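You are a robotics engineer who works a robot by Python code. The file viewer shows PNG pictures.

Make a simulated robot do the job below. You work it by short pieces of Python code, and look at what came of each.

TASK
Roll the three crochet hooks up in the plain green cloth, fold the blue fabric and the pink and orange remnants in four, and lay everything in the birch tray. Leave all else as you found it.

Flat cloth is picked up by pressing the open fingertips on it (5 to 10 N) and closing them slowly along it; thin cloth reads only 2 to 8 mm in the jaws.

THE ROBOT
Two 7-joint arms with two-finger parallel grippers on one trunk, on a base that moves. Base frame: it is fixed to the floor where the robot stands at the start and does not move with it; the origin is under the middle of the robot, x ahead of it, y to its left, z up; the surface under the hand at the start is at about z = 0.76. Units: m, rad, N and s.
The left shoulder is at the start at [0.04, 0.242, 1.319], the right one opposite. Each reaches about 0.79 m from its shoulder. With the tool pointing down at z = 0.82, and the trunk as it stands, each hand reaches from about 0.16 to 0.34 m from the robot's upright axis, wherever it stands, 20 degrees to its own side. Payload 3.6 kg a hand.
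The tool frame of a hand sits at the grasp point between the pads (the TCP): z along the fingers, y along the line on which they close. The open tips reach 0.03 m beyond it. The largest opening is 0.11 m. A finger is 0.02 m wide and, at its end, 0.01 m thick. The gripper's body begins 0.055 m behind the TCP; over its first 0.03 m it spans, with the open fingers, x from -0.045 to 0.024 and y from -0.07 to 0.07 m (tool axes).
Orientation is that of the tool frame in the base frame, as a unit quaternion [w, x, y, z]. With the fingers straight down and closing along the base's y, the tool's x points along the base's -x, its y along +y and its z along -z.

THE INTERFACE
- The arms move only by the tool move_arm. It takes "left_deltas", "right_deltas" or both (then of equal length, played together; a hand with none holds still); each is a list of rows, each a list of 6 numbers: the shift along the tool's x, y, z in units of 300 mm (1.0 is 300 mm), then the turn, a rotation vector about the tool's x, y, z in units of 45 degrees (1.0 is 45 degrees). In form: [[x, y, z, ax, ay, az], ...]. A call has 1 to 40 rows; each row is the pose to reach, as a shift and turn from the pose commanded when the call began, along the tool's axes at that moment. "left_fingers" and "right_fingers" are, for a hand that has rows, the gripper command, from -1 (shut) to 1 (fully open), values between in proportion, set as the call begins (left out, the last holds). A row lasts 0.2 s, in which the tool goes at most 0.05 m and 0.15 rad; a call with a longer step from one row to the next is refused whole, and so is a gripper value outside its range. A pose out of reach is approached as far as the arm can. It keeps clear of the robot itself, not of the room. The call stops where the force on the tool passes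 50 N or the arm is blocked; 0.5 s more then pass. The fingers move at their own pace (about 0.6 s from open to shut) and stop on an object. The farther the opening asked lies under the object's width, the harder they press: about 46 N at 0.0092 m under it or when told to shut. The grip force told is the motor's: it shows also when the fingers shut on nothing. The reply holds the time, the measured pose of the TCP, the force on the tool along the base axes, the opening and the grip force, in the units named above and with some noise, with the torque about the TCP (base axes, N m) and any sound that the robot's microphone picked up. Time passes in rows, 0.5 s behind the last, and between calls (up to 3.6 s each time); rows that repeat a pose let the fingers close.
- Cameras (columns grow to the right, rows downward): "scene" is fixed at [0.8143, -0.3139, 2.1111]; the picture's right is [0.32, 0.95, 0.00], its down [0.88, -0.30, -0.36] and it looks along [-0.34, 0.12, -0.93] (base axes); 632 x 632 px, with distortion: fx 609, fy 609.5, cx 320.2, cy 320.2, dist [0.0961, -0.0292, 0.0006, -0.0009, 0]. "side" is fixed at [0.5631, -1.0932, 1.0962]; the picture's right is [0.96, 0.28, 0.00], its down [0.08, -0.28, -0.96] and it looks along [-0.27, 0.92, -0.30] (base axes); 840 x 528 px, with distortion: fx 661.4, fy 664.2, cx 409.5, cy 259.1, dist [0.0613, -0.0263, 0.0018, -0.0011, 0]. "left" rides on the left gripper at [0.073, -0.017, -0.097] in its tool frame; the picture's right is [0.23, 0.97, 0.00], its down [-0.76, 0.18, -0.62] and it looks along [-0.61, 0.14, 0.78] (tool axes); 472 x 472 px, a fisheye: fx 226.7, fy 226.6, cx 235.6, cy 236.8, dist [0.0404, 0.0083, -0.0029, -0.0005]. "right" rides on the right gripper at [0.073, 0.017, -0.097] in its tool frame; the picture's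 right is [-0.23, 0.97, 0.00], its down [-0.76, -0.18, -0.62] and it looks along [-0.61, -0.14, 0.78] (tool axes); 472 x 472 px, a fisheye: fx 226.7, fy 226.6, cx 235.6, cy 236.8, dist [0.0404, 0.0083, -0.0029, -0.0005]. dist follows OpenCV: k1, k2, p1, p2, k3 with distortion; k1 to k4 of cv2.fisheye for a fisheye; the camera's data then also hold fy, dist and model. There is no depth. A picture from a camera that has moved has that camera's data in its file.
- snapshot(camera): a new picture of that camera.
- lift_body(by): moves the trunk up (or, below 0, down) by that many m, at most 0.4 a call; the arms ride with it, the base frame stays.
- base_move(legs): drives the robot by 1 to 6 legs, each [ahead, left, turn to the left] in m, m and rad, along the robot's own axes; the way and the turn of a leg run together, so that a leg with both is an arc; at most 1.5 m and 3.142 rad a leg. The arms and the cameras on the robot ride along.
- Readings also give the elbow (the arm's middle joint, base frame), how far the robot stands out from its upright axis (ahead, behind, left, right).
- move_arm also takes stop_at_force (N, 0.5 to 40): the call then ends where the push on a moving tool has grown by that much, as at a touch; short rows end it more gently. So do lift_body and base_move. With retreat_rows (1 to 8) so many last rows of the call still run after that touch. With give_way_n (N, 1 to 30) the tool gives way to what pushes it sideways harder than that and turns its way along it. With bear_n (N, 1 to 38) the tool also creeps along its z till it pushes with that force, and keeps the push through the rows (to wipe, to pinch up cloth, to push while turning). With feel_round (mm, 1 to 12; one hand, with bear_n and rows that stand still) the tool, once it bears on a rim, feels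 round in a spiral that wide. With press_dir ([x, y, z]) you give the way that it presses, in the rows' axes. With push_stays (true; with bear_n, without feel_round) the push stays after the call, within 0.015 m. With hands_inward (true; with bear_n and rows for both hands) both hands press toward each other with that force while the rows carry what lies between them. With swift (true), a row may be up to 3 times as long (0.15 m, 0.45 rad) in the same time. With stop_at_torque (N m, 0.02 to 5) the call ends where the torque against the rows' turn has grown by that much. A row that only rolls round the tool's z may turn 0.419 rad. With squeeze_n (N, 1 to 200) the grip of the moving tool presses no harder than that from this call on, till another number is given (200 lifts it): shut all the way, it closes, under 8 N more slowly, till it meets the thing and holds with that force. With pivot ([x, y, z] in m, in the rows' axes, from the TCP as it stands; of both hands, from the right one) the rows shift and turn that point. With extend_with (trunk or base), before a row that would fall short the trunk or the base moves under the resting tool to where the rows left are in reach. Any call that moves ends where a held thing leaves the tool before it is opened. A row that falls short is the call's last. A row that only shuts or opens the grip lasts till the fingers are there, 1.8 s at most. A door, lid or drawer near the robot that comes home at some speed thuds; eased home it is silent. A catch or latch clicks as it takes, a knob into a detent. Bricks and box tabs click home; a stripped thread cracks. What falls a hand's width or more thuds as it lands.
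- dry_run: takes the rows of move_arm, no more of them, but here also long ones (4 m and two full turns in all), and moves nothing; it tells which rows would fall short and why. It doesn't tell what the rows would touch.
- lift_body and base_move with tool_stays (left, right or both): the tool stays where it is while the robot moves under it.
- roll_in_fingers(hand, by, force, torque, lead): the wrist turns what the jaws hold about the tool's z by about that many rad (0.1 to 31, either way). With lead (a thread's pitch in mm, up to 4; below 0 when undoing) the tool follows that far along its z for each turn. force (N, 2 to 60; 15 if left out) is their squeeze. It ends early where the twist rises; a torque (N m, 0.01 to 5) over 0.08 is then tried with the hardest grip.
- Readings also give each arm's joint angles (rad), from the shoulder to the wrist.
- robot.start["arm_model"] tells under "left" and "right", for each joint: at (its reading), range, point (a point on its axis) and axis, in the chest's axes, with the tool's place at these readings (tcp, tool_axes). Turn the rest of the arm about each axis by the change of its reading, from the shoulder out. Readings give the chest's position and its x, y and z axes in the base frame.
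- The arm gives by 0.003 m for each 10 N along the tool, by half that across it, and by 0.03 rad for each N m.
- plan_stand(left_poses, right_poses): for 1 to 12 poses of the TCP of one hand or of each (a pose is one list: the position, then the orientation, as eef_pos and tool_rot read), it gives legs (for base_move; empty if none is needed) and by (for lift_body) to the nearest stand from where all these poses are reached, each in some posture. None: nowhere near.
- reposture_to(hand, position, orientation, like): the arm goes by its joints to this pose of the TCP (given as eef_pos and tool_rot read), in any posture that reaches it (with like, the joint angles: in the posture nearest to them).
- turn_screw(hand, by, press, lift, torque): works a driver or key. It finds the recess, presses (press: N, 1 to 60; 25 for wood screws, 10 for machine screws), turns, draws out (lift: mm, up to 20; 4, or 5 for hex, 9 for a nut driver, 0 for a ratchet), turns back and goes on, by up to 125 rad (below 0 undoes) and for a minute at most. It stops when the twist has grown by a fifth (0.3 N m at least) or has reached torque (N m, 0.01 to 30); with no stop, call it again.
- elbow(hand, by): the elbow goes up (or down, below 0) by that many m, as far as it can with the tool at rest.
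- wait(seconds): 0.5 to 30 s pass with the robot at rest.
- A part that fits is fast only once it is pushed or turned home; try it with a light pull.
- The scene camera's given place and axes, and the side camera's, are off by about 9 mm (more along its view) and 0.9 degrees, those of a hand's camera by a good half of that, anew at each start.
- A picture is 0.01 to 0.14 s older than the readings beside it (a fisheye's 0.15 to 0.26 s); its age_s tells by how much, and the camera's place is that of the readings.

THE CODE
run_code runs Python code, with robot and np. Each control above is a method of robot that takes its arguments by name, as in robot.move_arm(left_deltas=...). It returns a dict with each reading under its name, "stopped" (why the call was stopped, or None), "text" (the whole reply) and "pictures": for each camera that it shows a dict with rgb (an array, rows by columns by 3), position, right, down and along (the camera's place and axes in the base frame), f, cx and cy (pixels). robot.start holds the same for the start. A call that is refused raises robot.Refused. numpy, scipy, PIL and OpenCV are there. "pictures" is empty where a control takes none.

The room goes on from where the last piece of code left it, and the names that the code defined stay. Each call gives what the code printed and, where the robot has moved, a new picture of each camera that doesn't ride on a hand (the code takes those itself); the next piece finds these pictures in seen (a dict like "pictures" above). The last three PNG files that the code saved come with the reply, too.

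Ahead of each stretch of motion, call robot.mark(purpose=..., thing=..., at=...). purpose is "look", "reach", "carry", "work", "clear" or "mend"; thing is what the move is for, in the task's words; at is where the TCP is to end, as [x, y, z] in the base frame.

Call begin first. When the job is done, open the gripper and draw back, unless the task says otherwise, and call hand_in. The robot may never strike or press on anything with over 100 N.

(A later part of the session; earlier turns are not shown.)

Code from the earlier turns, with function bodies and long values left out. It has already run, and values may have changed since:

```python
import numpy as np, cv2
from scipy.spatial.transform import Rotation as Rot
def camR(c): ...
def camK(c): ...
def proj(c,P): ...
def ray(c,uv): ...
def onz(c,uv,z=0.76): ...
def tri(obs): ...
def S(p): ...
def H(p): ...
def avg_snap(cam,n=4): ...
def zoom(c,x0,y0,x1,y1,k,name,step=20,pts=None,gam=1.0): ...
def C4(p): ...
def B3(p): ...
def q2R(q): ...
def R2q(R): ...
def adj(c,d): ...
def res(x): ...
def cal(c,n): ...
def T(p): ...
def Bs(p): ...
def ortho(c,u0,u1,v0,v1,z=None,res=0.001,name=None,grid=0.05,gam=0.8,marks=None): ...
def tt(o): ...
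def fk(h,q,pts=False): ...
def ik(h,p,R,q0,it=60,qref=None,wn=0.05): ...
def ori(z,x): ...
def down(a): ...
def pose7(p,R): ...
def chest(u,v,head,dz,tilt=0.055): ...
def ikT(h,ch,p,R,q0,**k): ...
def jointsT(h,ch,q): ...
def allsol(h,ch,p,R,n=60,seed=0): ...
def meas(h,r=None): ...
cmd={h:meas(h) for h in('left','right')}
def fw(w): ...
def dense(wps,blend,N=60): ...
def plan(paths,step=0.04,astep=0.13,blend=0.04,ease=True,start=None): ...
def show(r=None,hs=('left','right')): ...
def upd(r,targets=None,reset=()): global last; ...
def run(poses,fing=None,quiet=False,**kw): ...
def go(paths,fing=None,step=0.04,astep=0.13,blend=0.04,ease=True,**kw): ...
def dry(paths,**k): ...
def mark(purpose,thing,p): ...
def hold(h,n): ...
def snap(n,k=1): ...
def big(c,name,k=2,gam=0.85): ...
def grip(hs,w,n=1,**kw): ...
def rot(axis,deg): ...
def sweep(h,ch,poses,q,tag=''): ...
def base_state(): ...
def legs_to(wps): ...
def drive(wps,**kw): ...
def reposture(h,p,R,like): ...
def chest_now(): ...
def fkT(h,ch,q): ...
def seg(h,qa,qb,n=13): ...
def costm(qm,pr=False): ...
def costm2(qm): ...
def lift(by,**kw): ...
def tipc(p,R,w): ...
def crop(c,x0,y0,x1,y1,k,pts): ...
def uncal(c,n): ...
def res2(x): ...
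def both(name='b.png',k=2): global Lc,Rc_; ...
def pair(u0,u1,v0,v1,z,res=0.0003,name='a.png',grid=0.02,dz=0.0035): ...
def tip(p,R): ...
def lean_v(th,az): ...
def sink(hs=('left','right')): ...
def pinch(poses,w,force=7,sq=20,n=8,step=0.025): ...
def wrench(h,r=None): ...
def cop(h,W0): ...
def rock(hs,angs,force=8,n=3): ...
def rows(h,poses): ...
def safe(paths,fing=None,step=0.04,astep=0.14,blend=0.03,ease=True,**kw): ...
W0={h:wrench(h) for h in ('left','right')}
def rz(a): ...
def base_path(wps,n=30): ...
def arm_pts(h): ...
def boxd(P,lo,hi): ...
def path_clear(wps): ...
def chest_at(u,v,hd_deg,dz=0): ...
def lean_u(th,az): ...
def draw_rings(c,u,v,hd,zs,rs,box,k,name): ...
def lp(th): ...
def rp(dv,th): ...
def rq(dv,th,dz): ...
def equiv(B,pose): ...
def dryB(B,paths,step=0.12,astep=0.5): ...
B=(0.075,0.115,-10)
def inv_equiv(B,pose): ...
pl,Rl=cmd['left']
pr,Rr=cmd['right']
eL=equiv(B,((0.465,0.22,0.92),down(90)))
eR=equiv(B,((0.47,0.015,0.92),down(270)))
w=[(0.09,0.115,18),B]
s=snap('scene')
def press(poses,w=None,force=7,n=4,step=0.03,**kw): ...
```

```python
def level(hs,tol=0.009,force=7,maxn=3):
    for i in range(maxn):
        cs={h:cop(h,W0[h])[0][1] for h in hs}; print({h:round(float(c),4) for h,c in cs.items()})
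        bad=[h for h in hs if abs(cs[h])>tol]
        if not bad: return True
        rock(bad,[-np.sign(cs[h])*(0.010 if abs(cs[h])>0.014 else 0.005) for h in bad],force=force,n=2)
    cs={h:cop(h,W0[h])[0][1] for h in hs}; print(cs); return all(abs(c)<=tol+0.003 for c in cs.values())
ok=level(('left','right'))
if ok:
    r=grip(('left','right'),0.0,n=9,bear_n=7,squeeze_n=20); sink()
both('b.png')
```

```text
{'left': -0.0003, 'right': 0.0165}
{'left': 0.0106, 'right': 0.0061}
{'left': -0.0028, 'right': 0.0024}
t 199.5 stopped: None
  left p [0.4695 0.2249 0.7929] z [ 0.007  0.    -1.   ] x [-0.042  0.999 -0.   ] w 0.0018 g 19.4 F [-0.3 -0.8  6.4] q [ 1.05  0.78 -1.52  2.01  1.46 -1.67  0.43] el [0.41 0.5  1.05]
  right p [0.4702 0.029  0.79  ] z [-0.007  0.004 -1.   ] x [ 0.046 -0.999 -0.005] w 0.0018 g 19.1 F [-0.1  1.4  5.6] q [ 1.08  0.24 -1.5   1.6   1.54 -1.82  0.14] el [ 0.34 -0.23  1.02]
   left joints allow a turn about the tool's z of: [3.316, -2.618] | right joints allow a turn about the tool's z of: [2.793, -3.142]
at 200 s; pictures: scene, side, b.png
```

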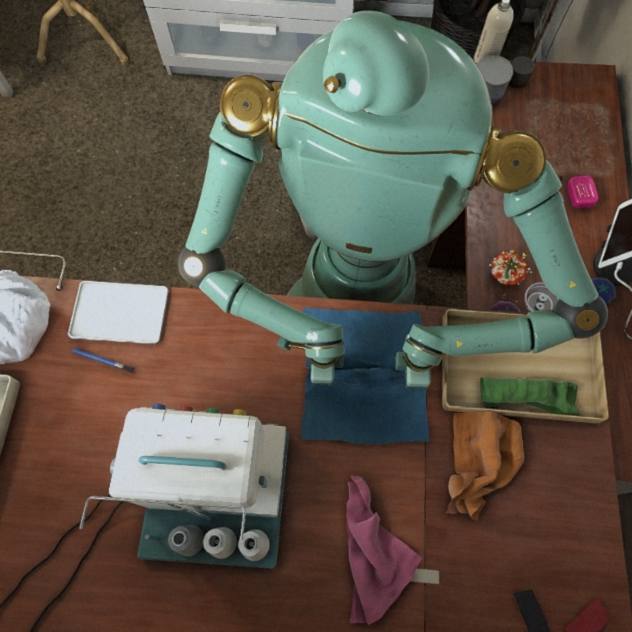

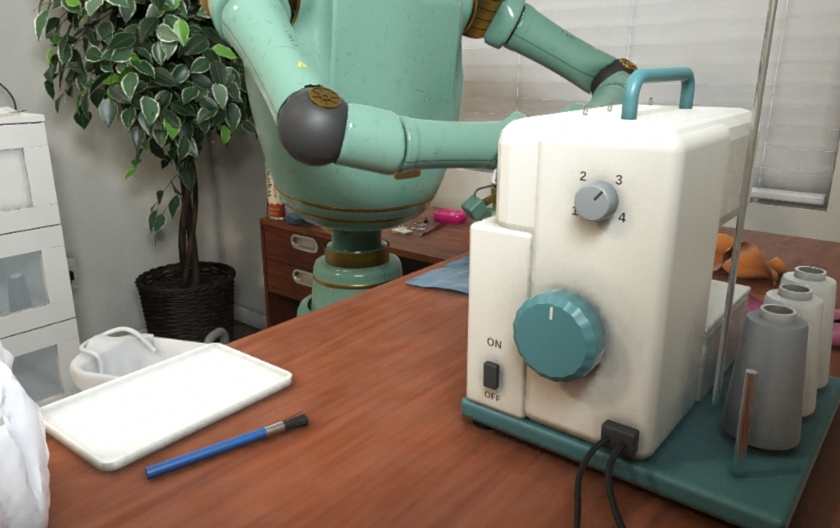

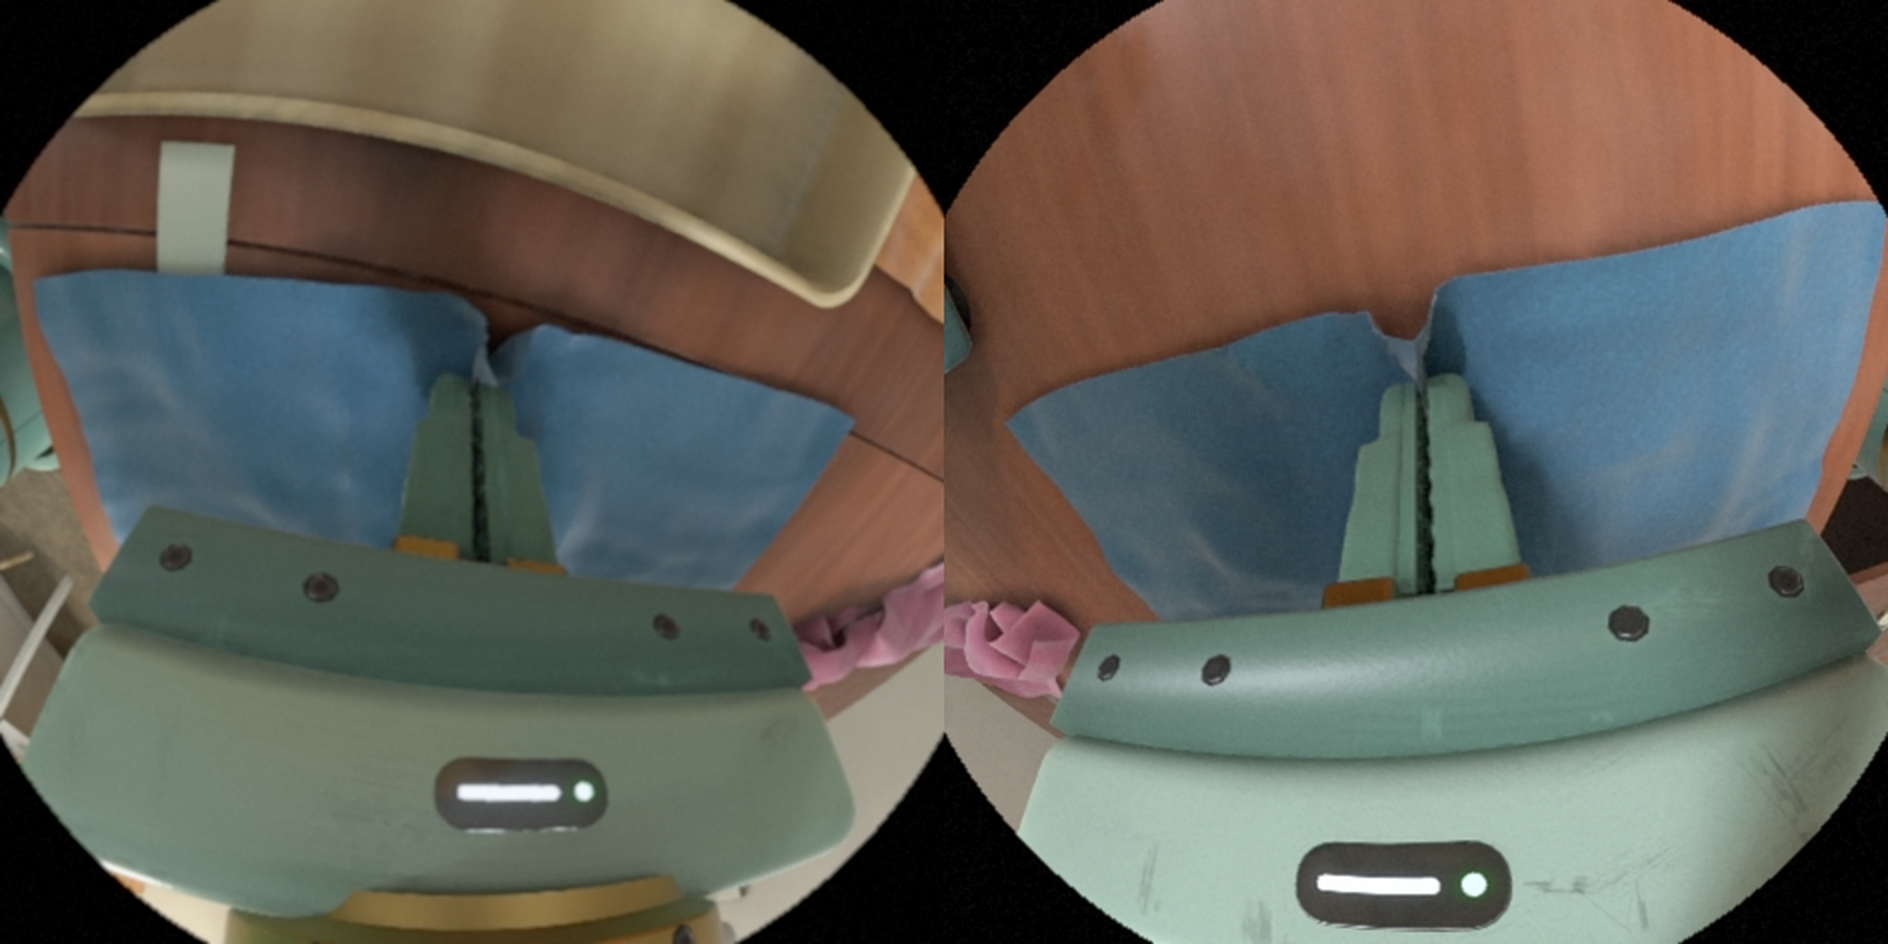

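```python
pl,Rl=cmd['left']; pr,Rr=cmd['right']
def pairpath(ds,Rl_=None,Rr_=None):
    return {'left':[(pl+np.array(d),Rl if Rl_ is None else Rl_) for d in ds],'right':[(pr+np.array(d),Rr if Rr_ is None else Rr_) for d in ds]}
mark('work','blue fabric',pr+[0.115,0,0.185])
r=safe(pairpath([(0.004,0,0.06),(0.03,0,0.15),(0.115,0,0.185)]),step=0.032,blend=0.04)
both('b.png'); s=snap('scene'); zoom(s,260,280,480,480,4,'a.png')
```

```text
t 201.8 stopped: None
  left p [0.585  0.2261 0.9753] z [ 0.007  0.003 -1.   ] x [-0.042  0.999  0.003] w 0.0018 g 19.6 F [-0.1 -0.4  0.1] q [ 1.51  0.76 -1.41  1.83  2.09 -2.    0.36] el [0.46 0.49 1.15]
  right p [0.5858 0.0296 0.9724] z [-0.008 -0.002 -1.   ] x [ 0.046 -0.999  0.001] w 0.0018 g 18.7 F [-0.3  0.6  0.1] q [ 1.49  0.09 -1.36  1.29  2.03 -2.1   0.08] el [ 0.4  -0.19  1.14]
   left joints allow a turn about the tool's z of: [3.84, -2.793] | right joints allow a turn about the tool's z of: [3.665, -3.316]
at 203 s; pictures: scene, side, b.png, a.png
```

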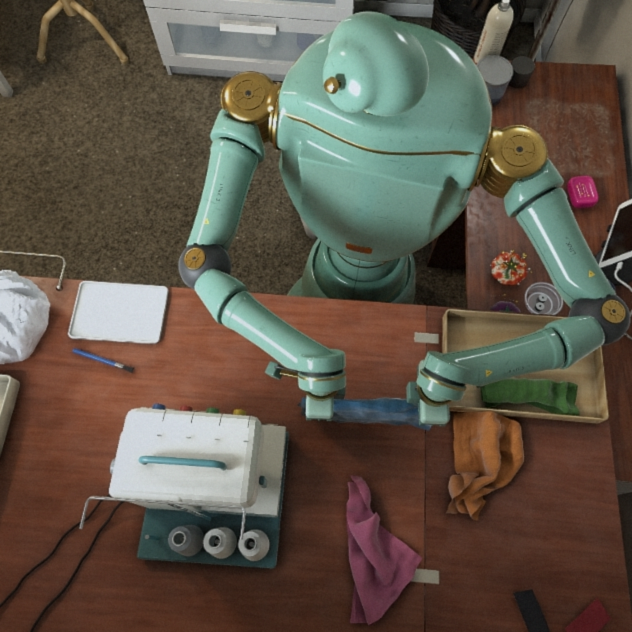

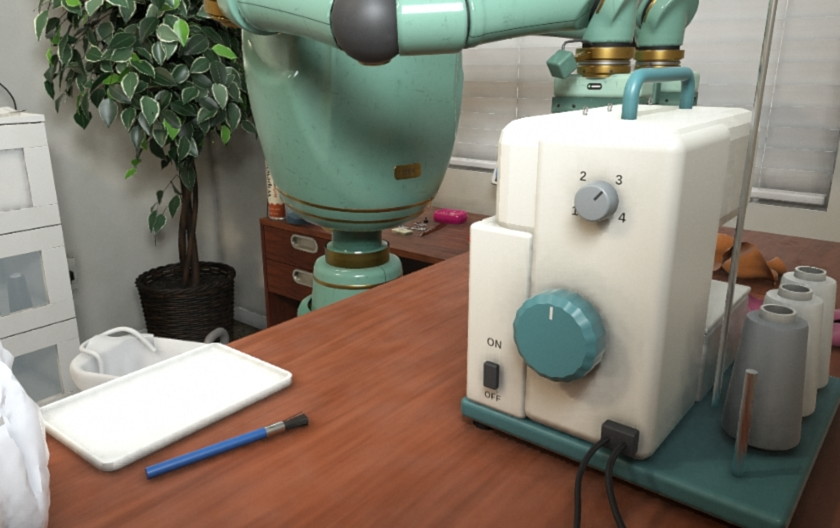

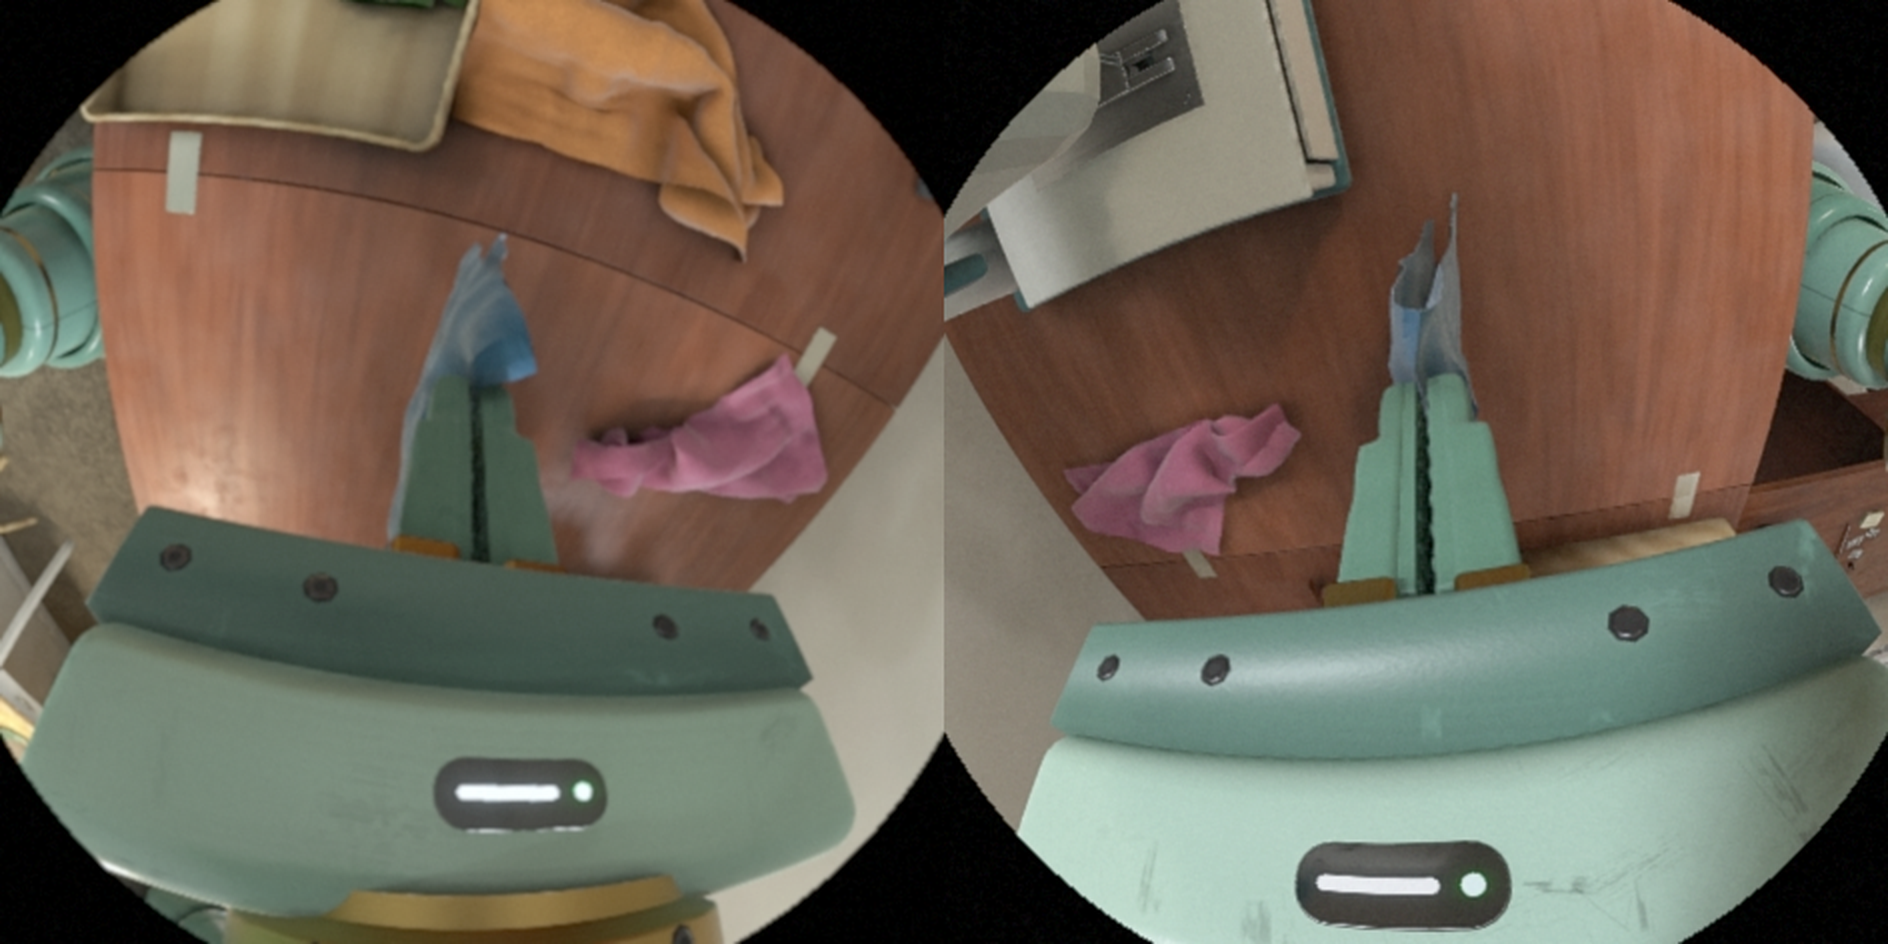

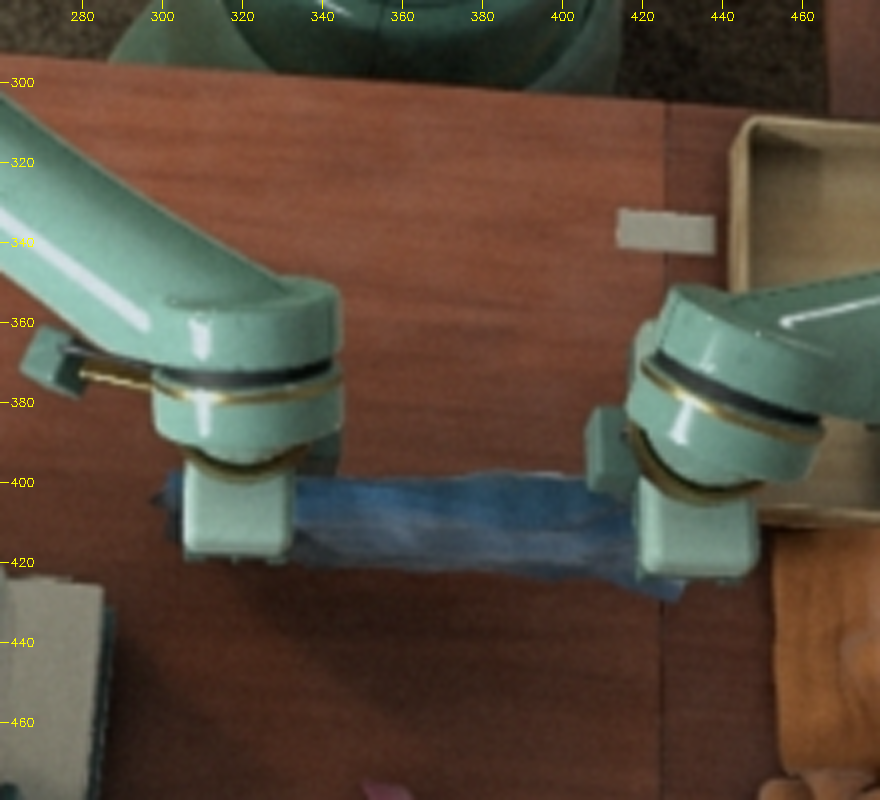

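```python
def leanR(R,deg,dirn): # body leans toward the horizontal direction dirn
    d=np.array([dirn[0],dirn[1],0.0]); d/=np.linalg.norm(d); return rot(np.cross([0,0,1],d),deg)@R
print(leanR(down(90),15,(-1,0))[:,2])
tl=pl+0.03*Rl[:,2]; tr=pr+0.03*Rr[:,2]
way=[(0.085,0.158,0),(0.05,0.132,0),(0.0,0.095,5),(-0.042,0.045,12),(-0.058,0.007,15)]
PL=[tip(tl+[du,0.0005,dz],leanR(Rl,a,(-1,0))) for du,dz,a in way]; PR=[tip(tr+[du,-0.0005,dz],leanR(Rr,a,(-1,0))) for du,dz,a in way]
mark('work','blue fabric',PR[-1][0])
r=safe({'left':PL,'right':PR},step=0.026,blend=0.025)
both('b.png'); pair(0.34,0.64,-0.08,0.31,0.763,res=0.0005)
```

```text
[ 0.2588  0.     -0.9659]
t 205.6 stopped: None
  left p [0.4033 0.2251 0.7962] z [ 0.262  0.003 -0.965] x [-0.045  0.999 -0.009] w 0.0018 g 19.7 F [-0.8 -0.2  0.2] q [ 0.95  0.79 -1.69  2.31  1.06 -1.86  0.85] el [0.39 0.51 1.03]
  right p [0.4044 0.0291 0.7939] z [ 0.251  0.    -0.968] x [ 0.044 -0.999  0.011] w 0.0018 g 18.7 F [0.7 0.2 0.6] q [ 1.03  0.35 -1.68  2.    1.19 -1.86  0.5 ] el [ 0.32 -0.26  1.  ]
   left joints allow a turn about the tool's z of: [4.363, -3.316] | right joints allow a turn about the tool's z of: [3.316, -4.014]
at 206 s; pictures: scene, side, b.png, a.png
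```

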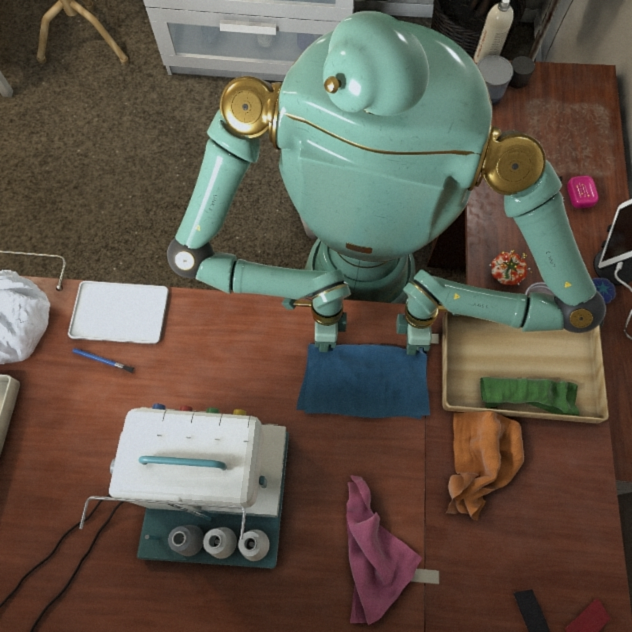

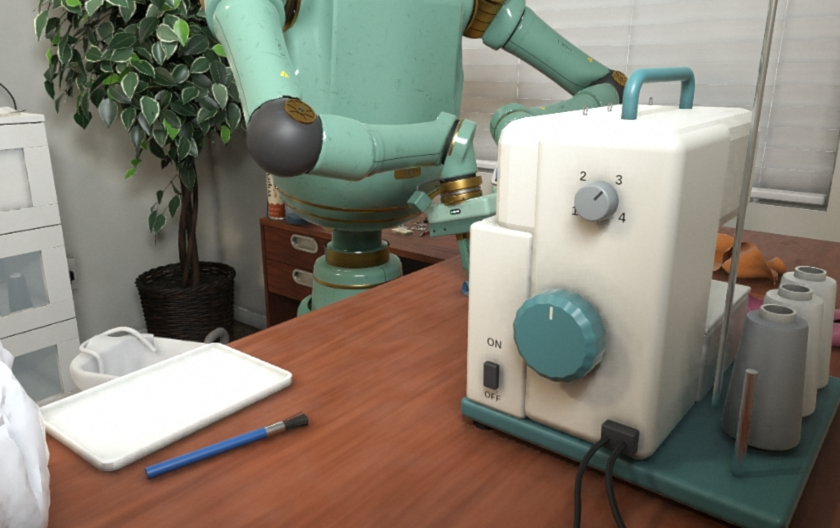

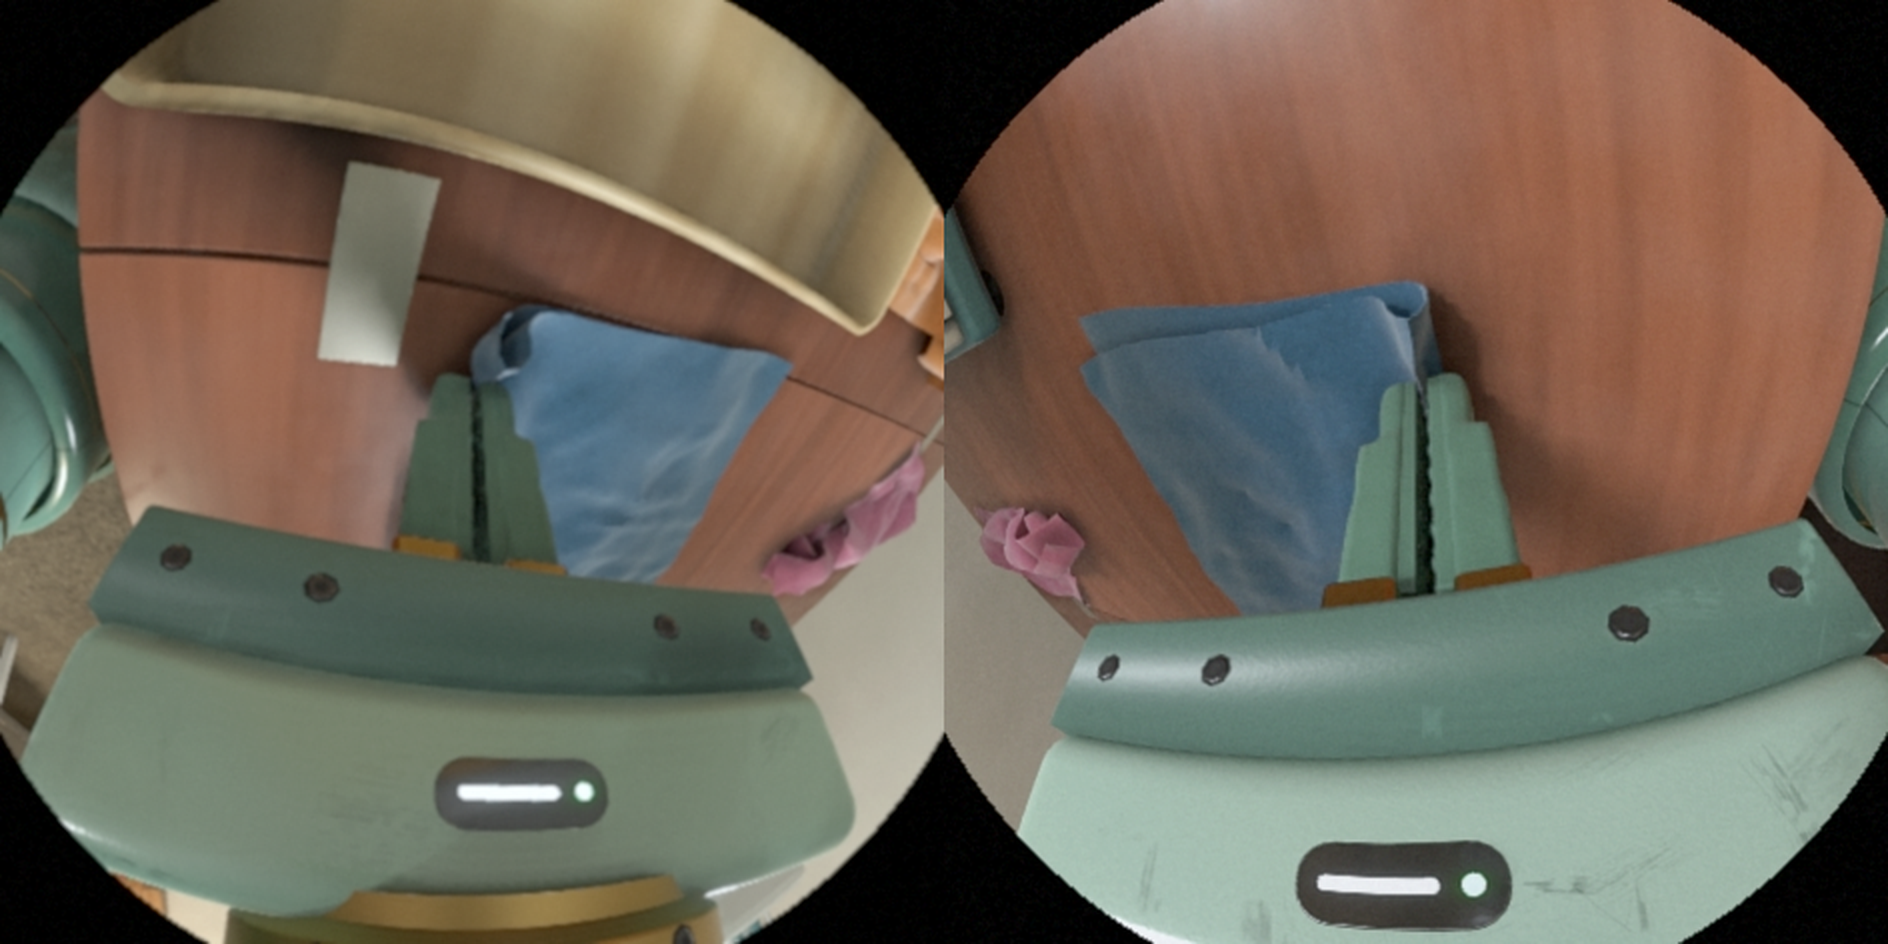

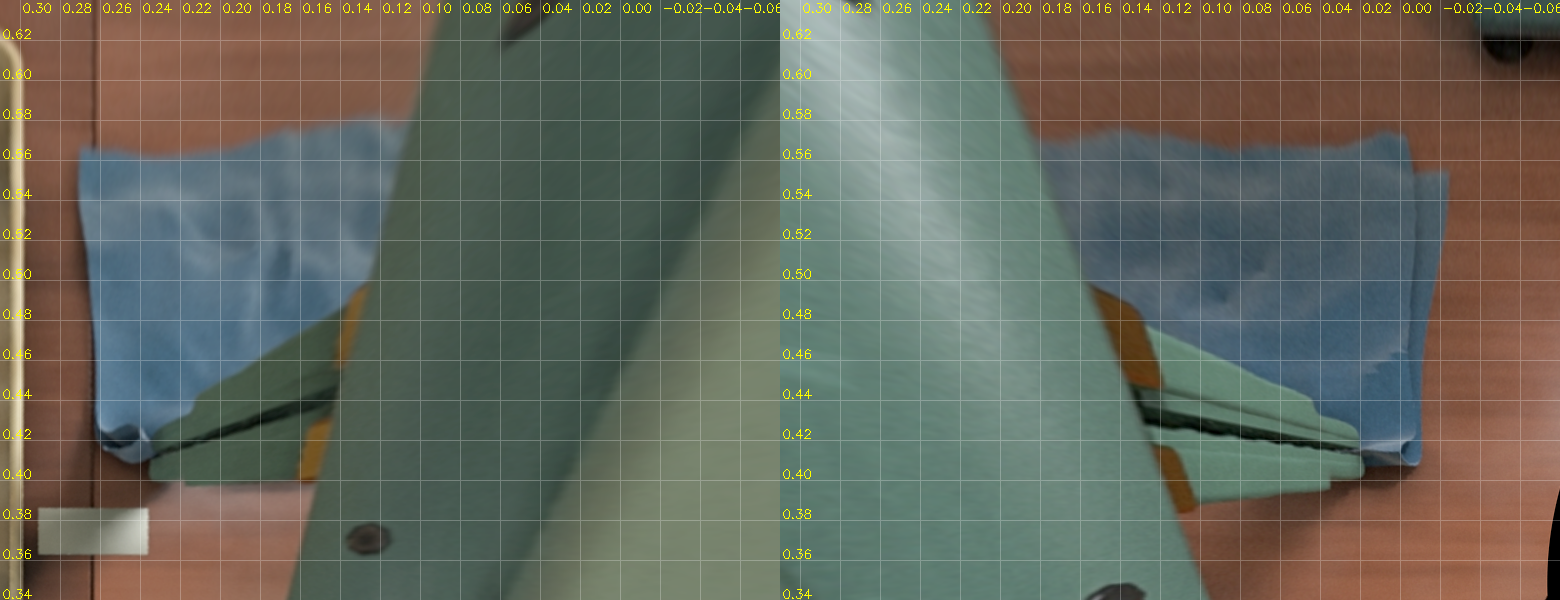

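```python
pl,Rl=cmd['left']; pr,Rr=cmd['right']
mark('reach','blue fabric',(0.43,0.128,0.85))
P=plan({'left':[(pl+[-0.004,0,0.012],Rl),(pl+[0.0,0,0.05],leanR(down(85),8,(-1,0))),((0.50,0.19,0.87),down(40)),((0.545,0.128,0.85),down(0))],
        'right':[(pr+[-0.004,0,0.012],Rr),(pr+[0.0,0,0.05],leanR(down(265),8,(-1,0))),((0.42,0.07,0.865),down(220)),((0.428,0.128,0.85),down(180))]},0.035,0.14,0.02)
P={h:[cmd[h]]+v for h,v in P.items()}
t=robot.dry_run(**{h+'_deltas':rows(h,v) for h,v in P.items()})['text']; print(len(P['left']),t[:600])
if 'every row' in t:
    run(P,{'left':0.03,'right':0.03})
    both('b.png'); pair(0.34,0.64,-0.08,0.31,0.763,res=0.0005)
```

```text
15 every row is in reach
t 209.2 stopped: None
  left p [0.545  0.1277 0.8497] z [-0.002 -0.    -1.   ] x [ 1.     0.002 -0.002] w 0.0299 g 0.0 F [-0.1 -0.1  0.4] q [ 1.24  0.47 -1.45  1.68  1.73 -1.84 -1.18] el [0.46 0.4  1.07]
  right p [0.4283 0.1285 0.8493] z [-0.    -0.008 -1.   ] x [-1.     0.006  0.   ] w 0.0299 g 0.0 F [-0.   0.3  0.3] q [ 1.23 -0.01 -1.61  1.65  1.71 -1.93  2.12] el [ 0.38 -0.16  1.05]
   left joints allow a turn about the tool's z of: [1.745, -4.189] | right joints allow a turn about the tool's z of: [0.873, -5.061]
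at 209 s; pictures: scene, side, b.png, a.png
```

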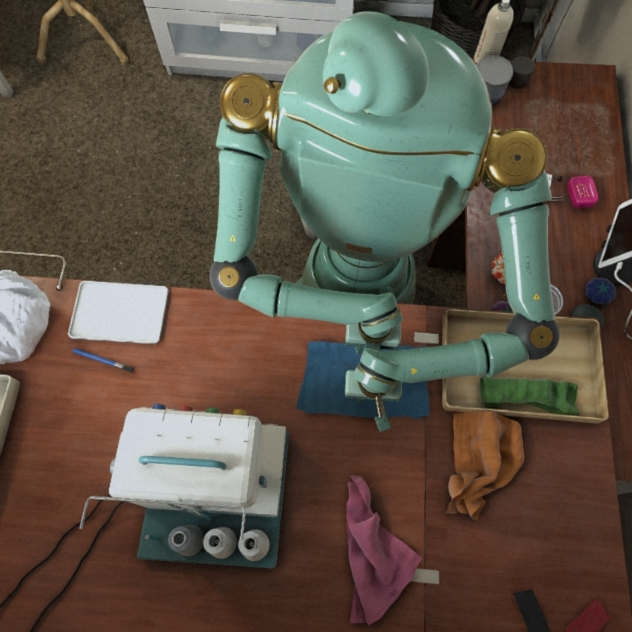

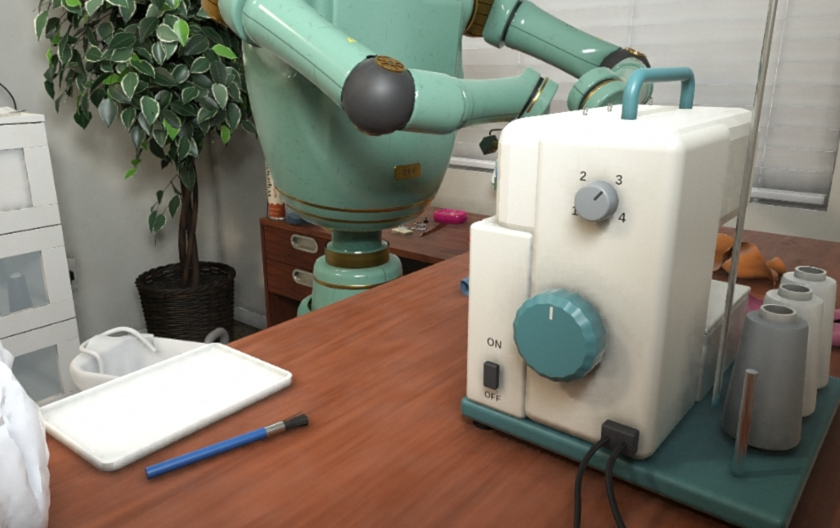

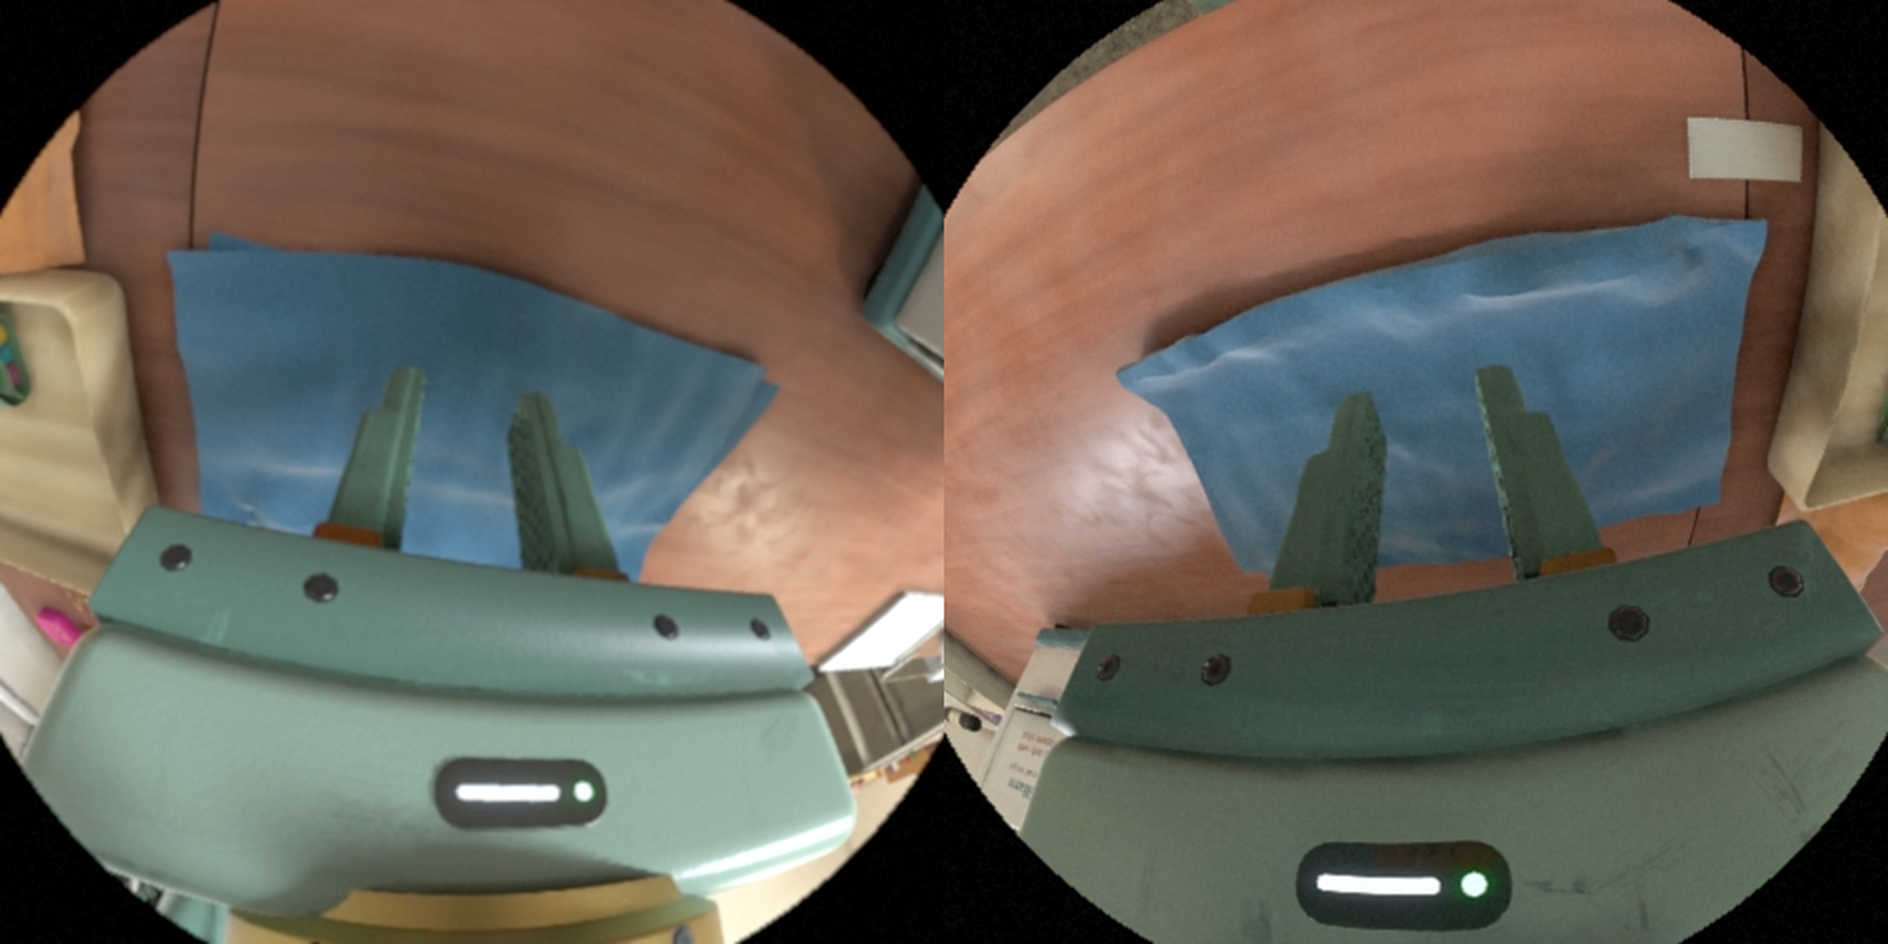

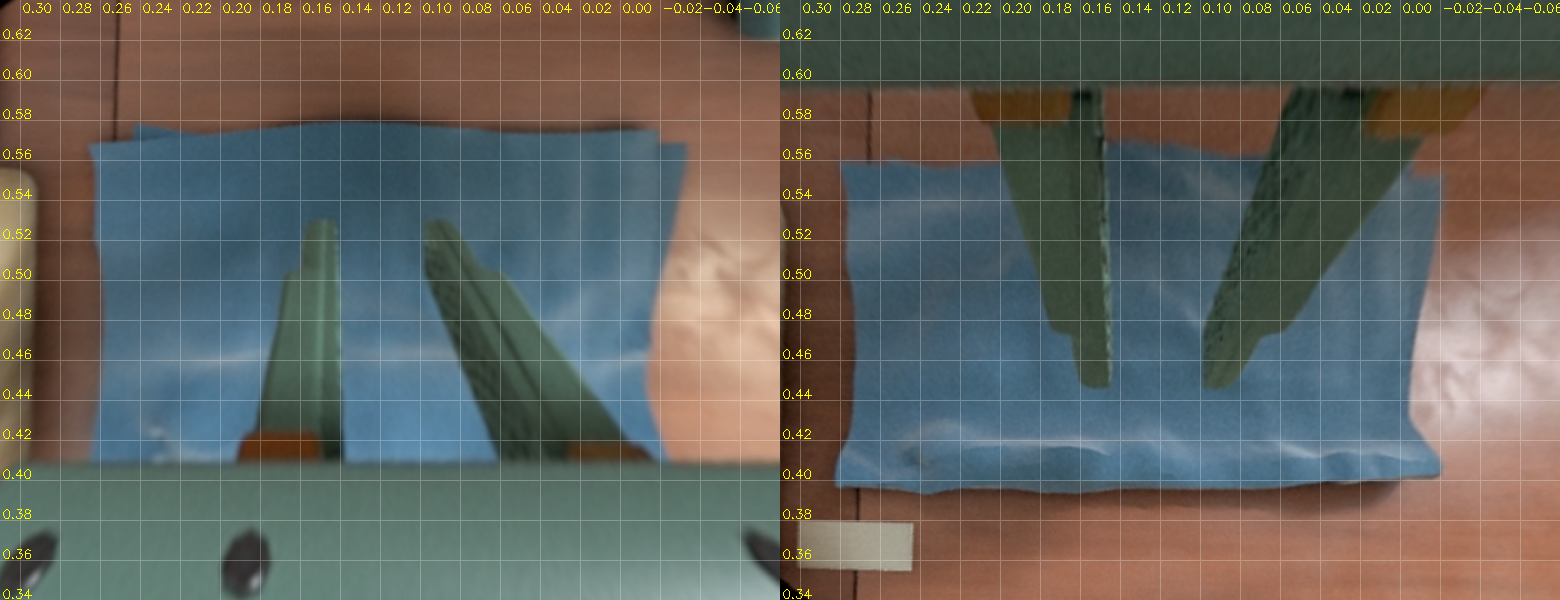

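```python
def tiltx(R,a): return R@Rot.from_rotvec([a,0,0]).as_matrix()
mark('reach','blue fabric',(0.425,0.132,0.791))
press({'left':((0.548,0.117,0.7995),down(0)),'right':((0.425,0.132,0.796),tiltx(down(180),-0.012))},n=4,step=0.02)
both('b.png')
```

```text
t 211.4 stopped: None
  left p [0.5479 0.1173 0.7937] z [ 0.002 -0.002 -1.   ] x [1.    0.006 0.002] w 0.0299 g 0.2 F [-1.8  2.3  9.8] q [ 1.13  0.39 -1.45  1.53  1.57 -1.73 -1.3 ] el [0.45 0.39 1.04]
  right p [0.425  0.1318 0.7916] z [-0.     0.012 -1.   ] x [-1.     0.006  0.   ] w 0.0299 g 0.1 F [ 0.3 -1.3  7.9] q [ 1.1  -0.01 -1.64  1.54  1.53 -1.8   1.99] el [ 0.36 -0.15  1.02]
   left joints allow a turn about the tool's z of: [1.571, -4.189] | right joints allow a turn about the tool's z of: [1.047, -4.887]
left W0 [-0.4461  0.0309  0.3   ] cop [-0.0016  0.0095] [-1.3328 -2.2397 -9.5067]
right W0 [0.277  0.1153 0.5   ] cop [0.0039 0.0037] [-0.0435 -1.302  -7.4164]
at 211 s; pictures: scene, side, b.png
```

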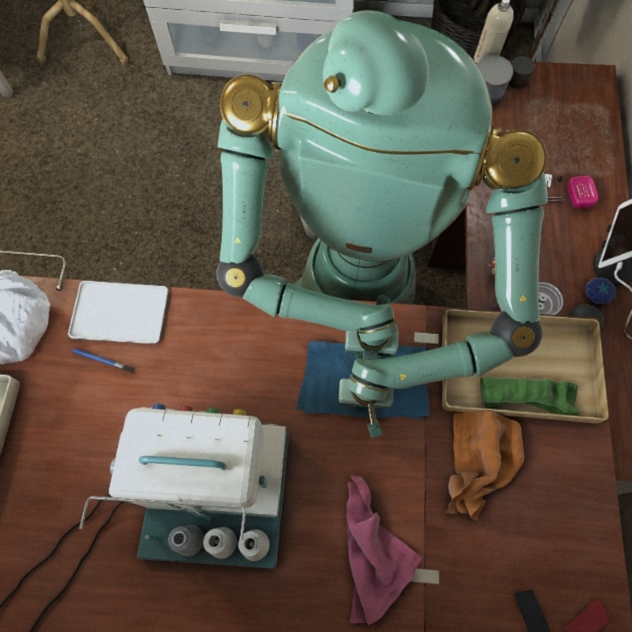

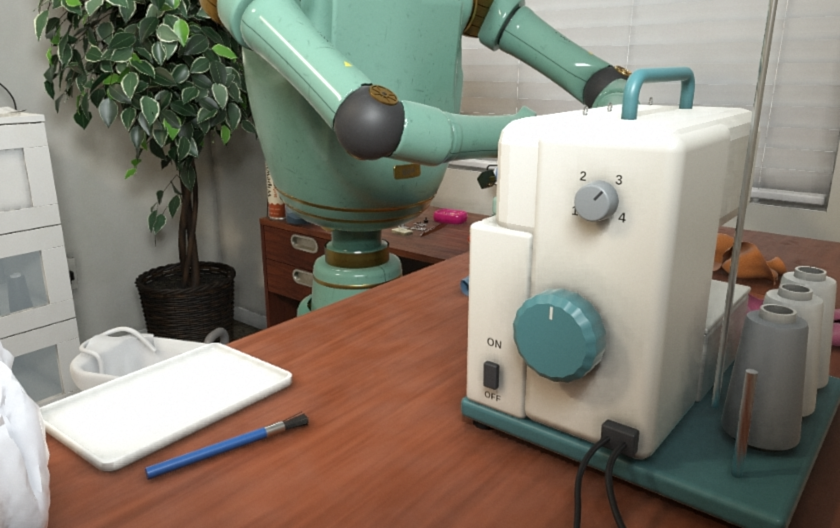

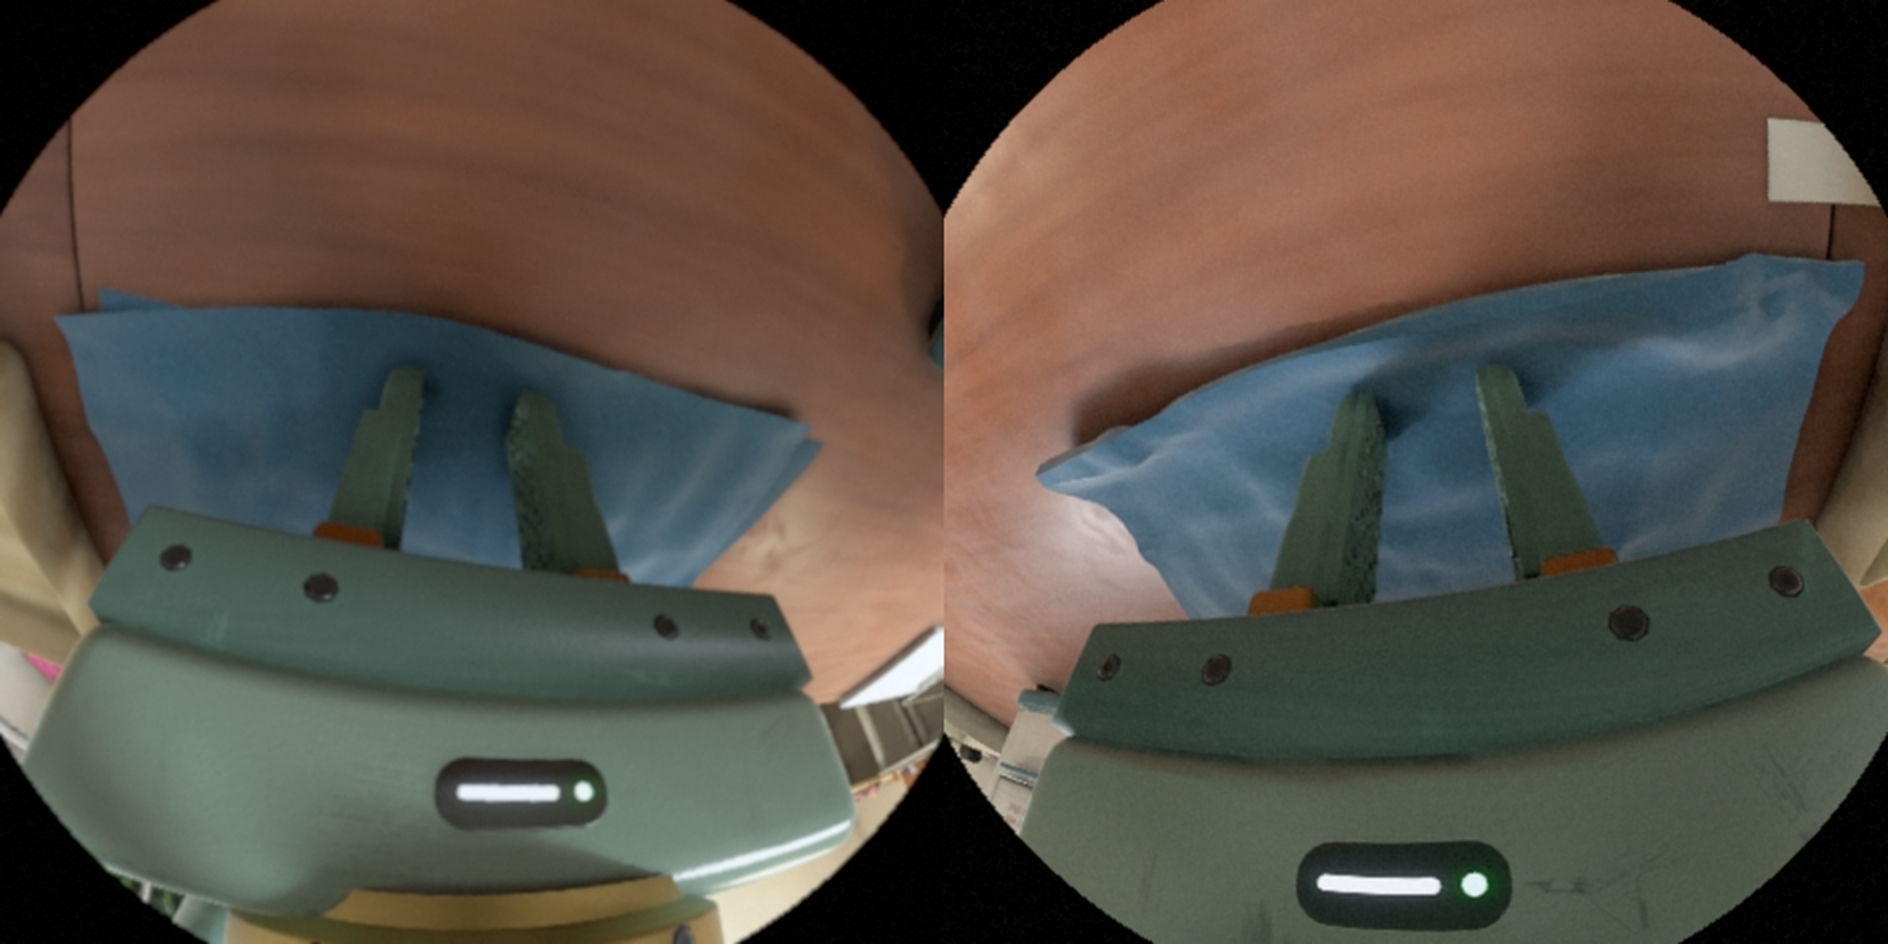

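```python
r=grip(('left','right'),0.0,n=9,bear_n=7,squeeze_n=20); sink()
both('b.png'); pair(0.34,0.64,-0.08,0.31,0.763,res=0.0005)
```

```text
t 214.9 stopped: None
  left p [0.548  0.1168 0.7937] z [ 0.003 -0.004 -1.   ] x [1.    0.    0.003] w 0.0018 g 18.3 F [-0.8  1.2  5.9] q [ 1.13  0.4  -1.45  1.53  1.57 -1.72 -1.3 ] el [0.45 0.39 1.04]
  right p [0.4254 0.1327 0.7915] z [-0.003  0.014 -1.   ] x [-1.     0.002  0.003] w 0.0062 g 22.1 F [-0.4 -1.7  9.5] q [ 1.1  -0.02 -1.64  1.54  1.54 -1.8   1.98] el [ 0.36 -0.15  1.02]
   left joints allow a turn about the tool's z of: [1.571, -4.189] | right joints allow a turn about the tool's z of: [1.047, -4.887]
at 215 s; pictures: scene, side, b.png, a.png
```

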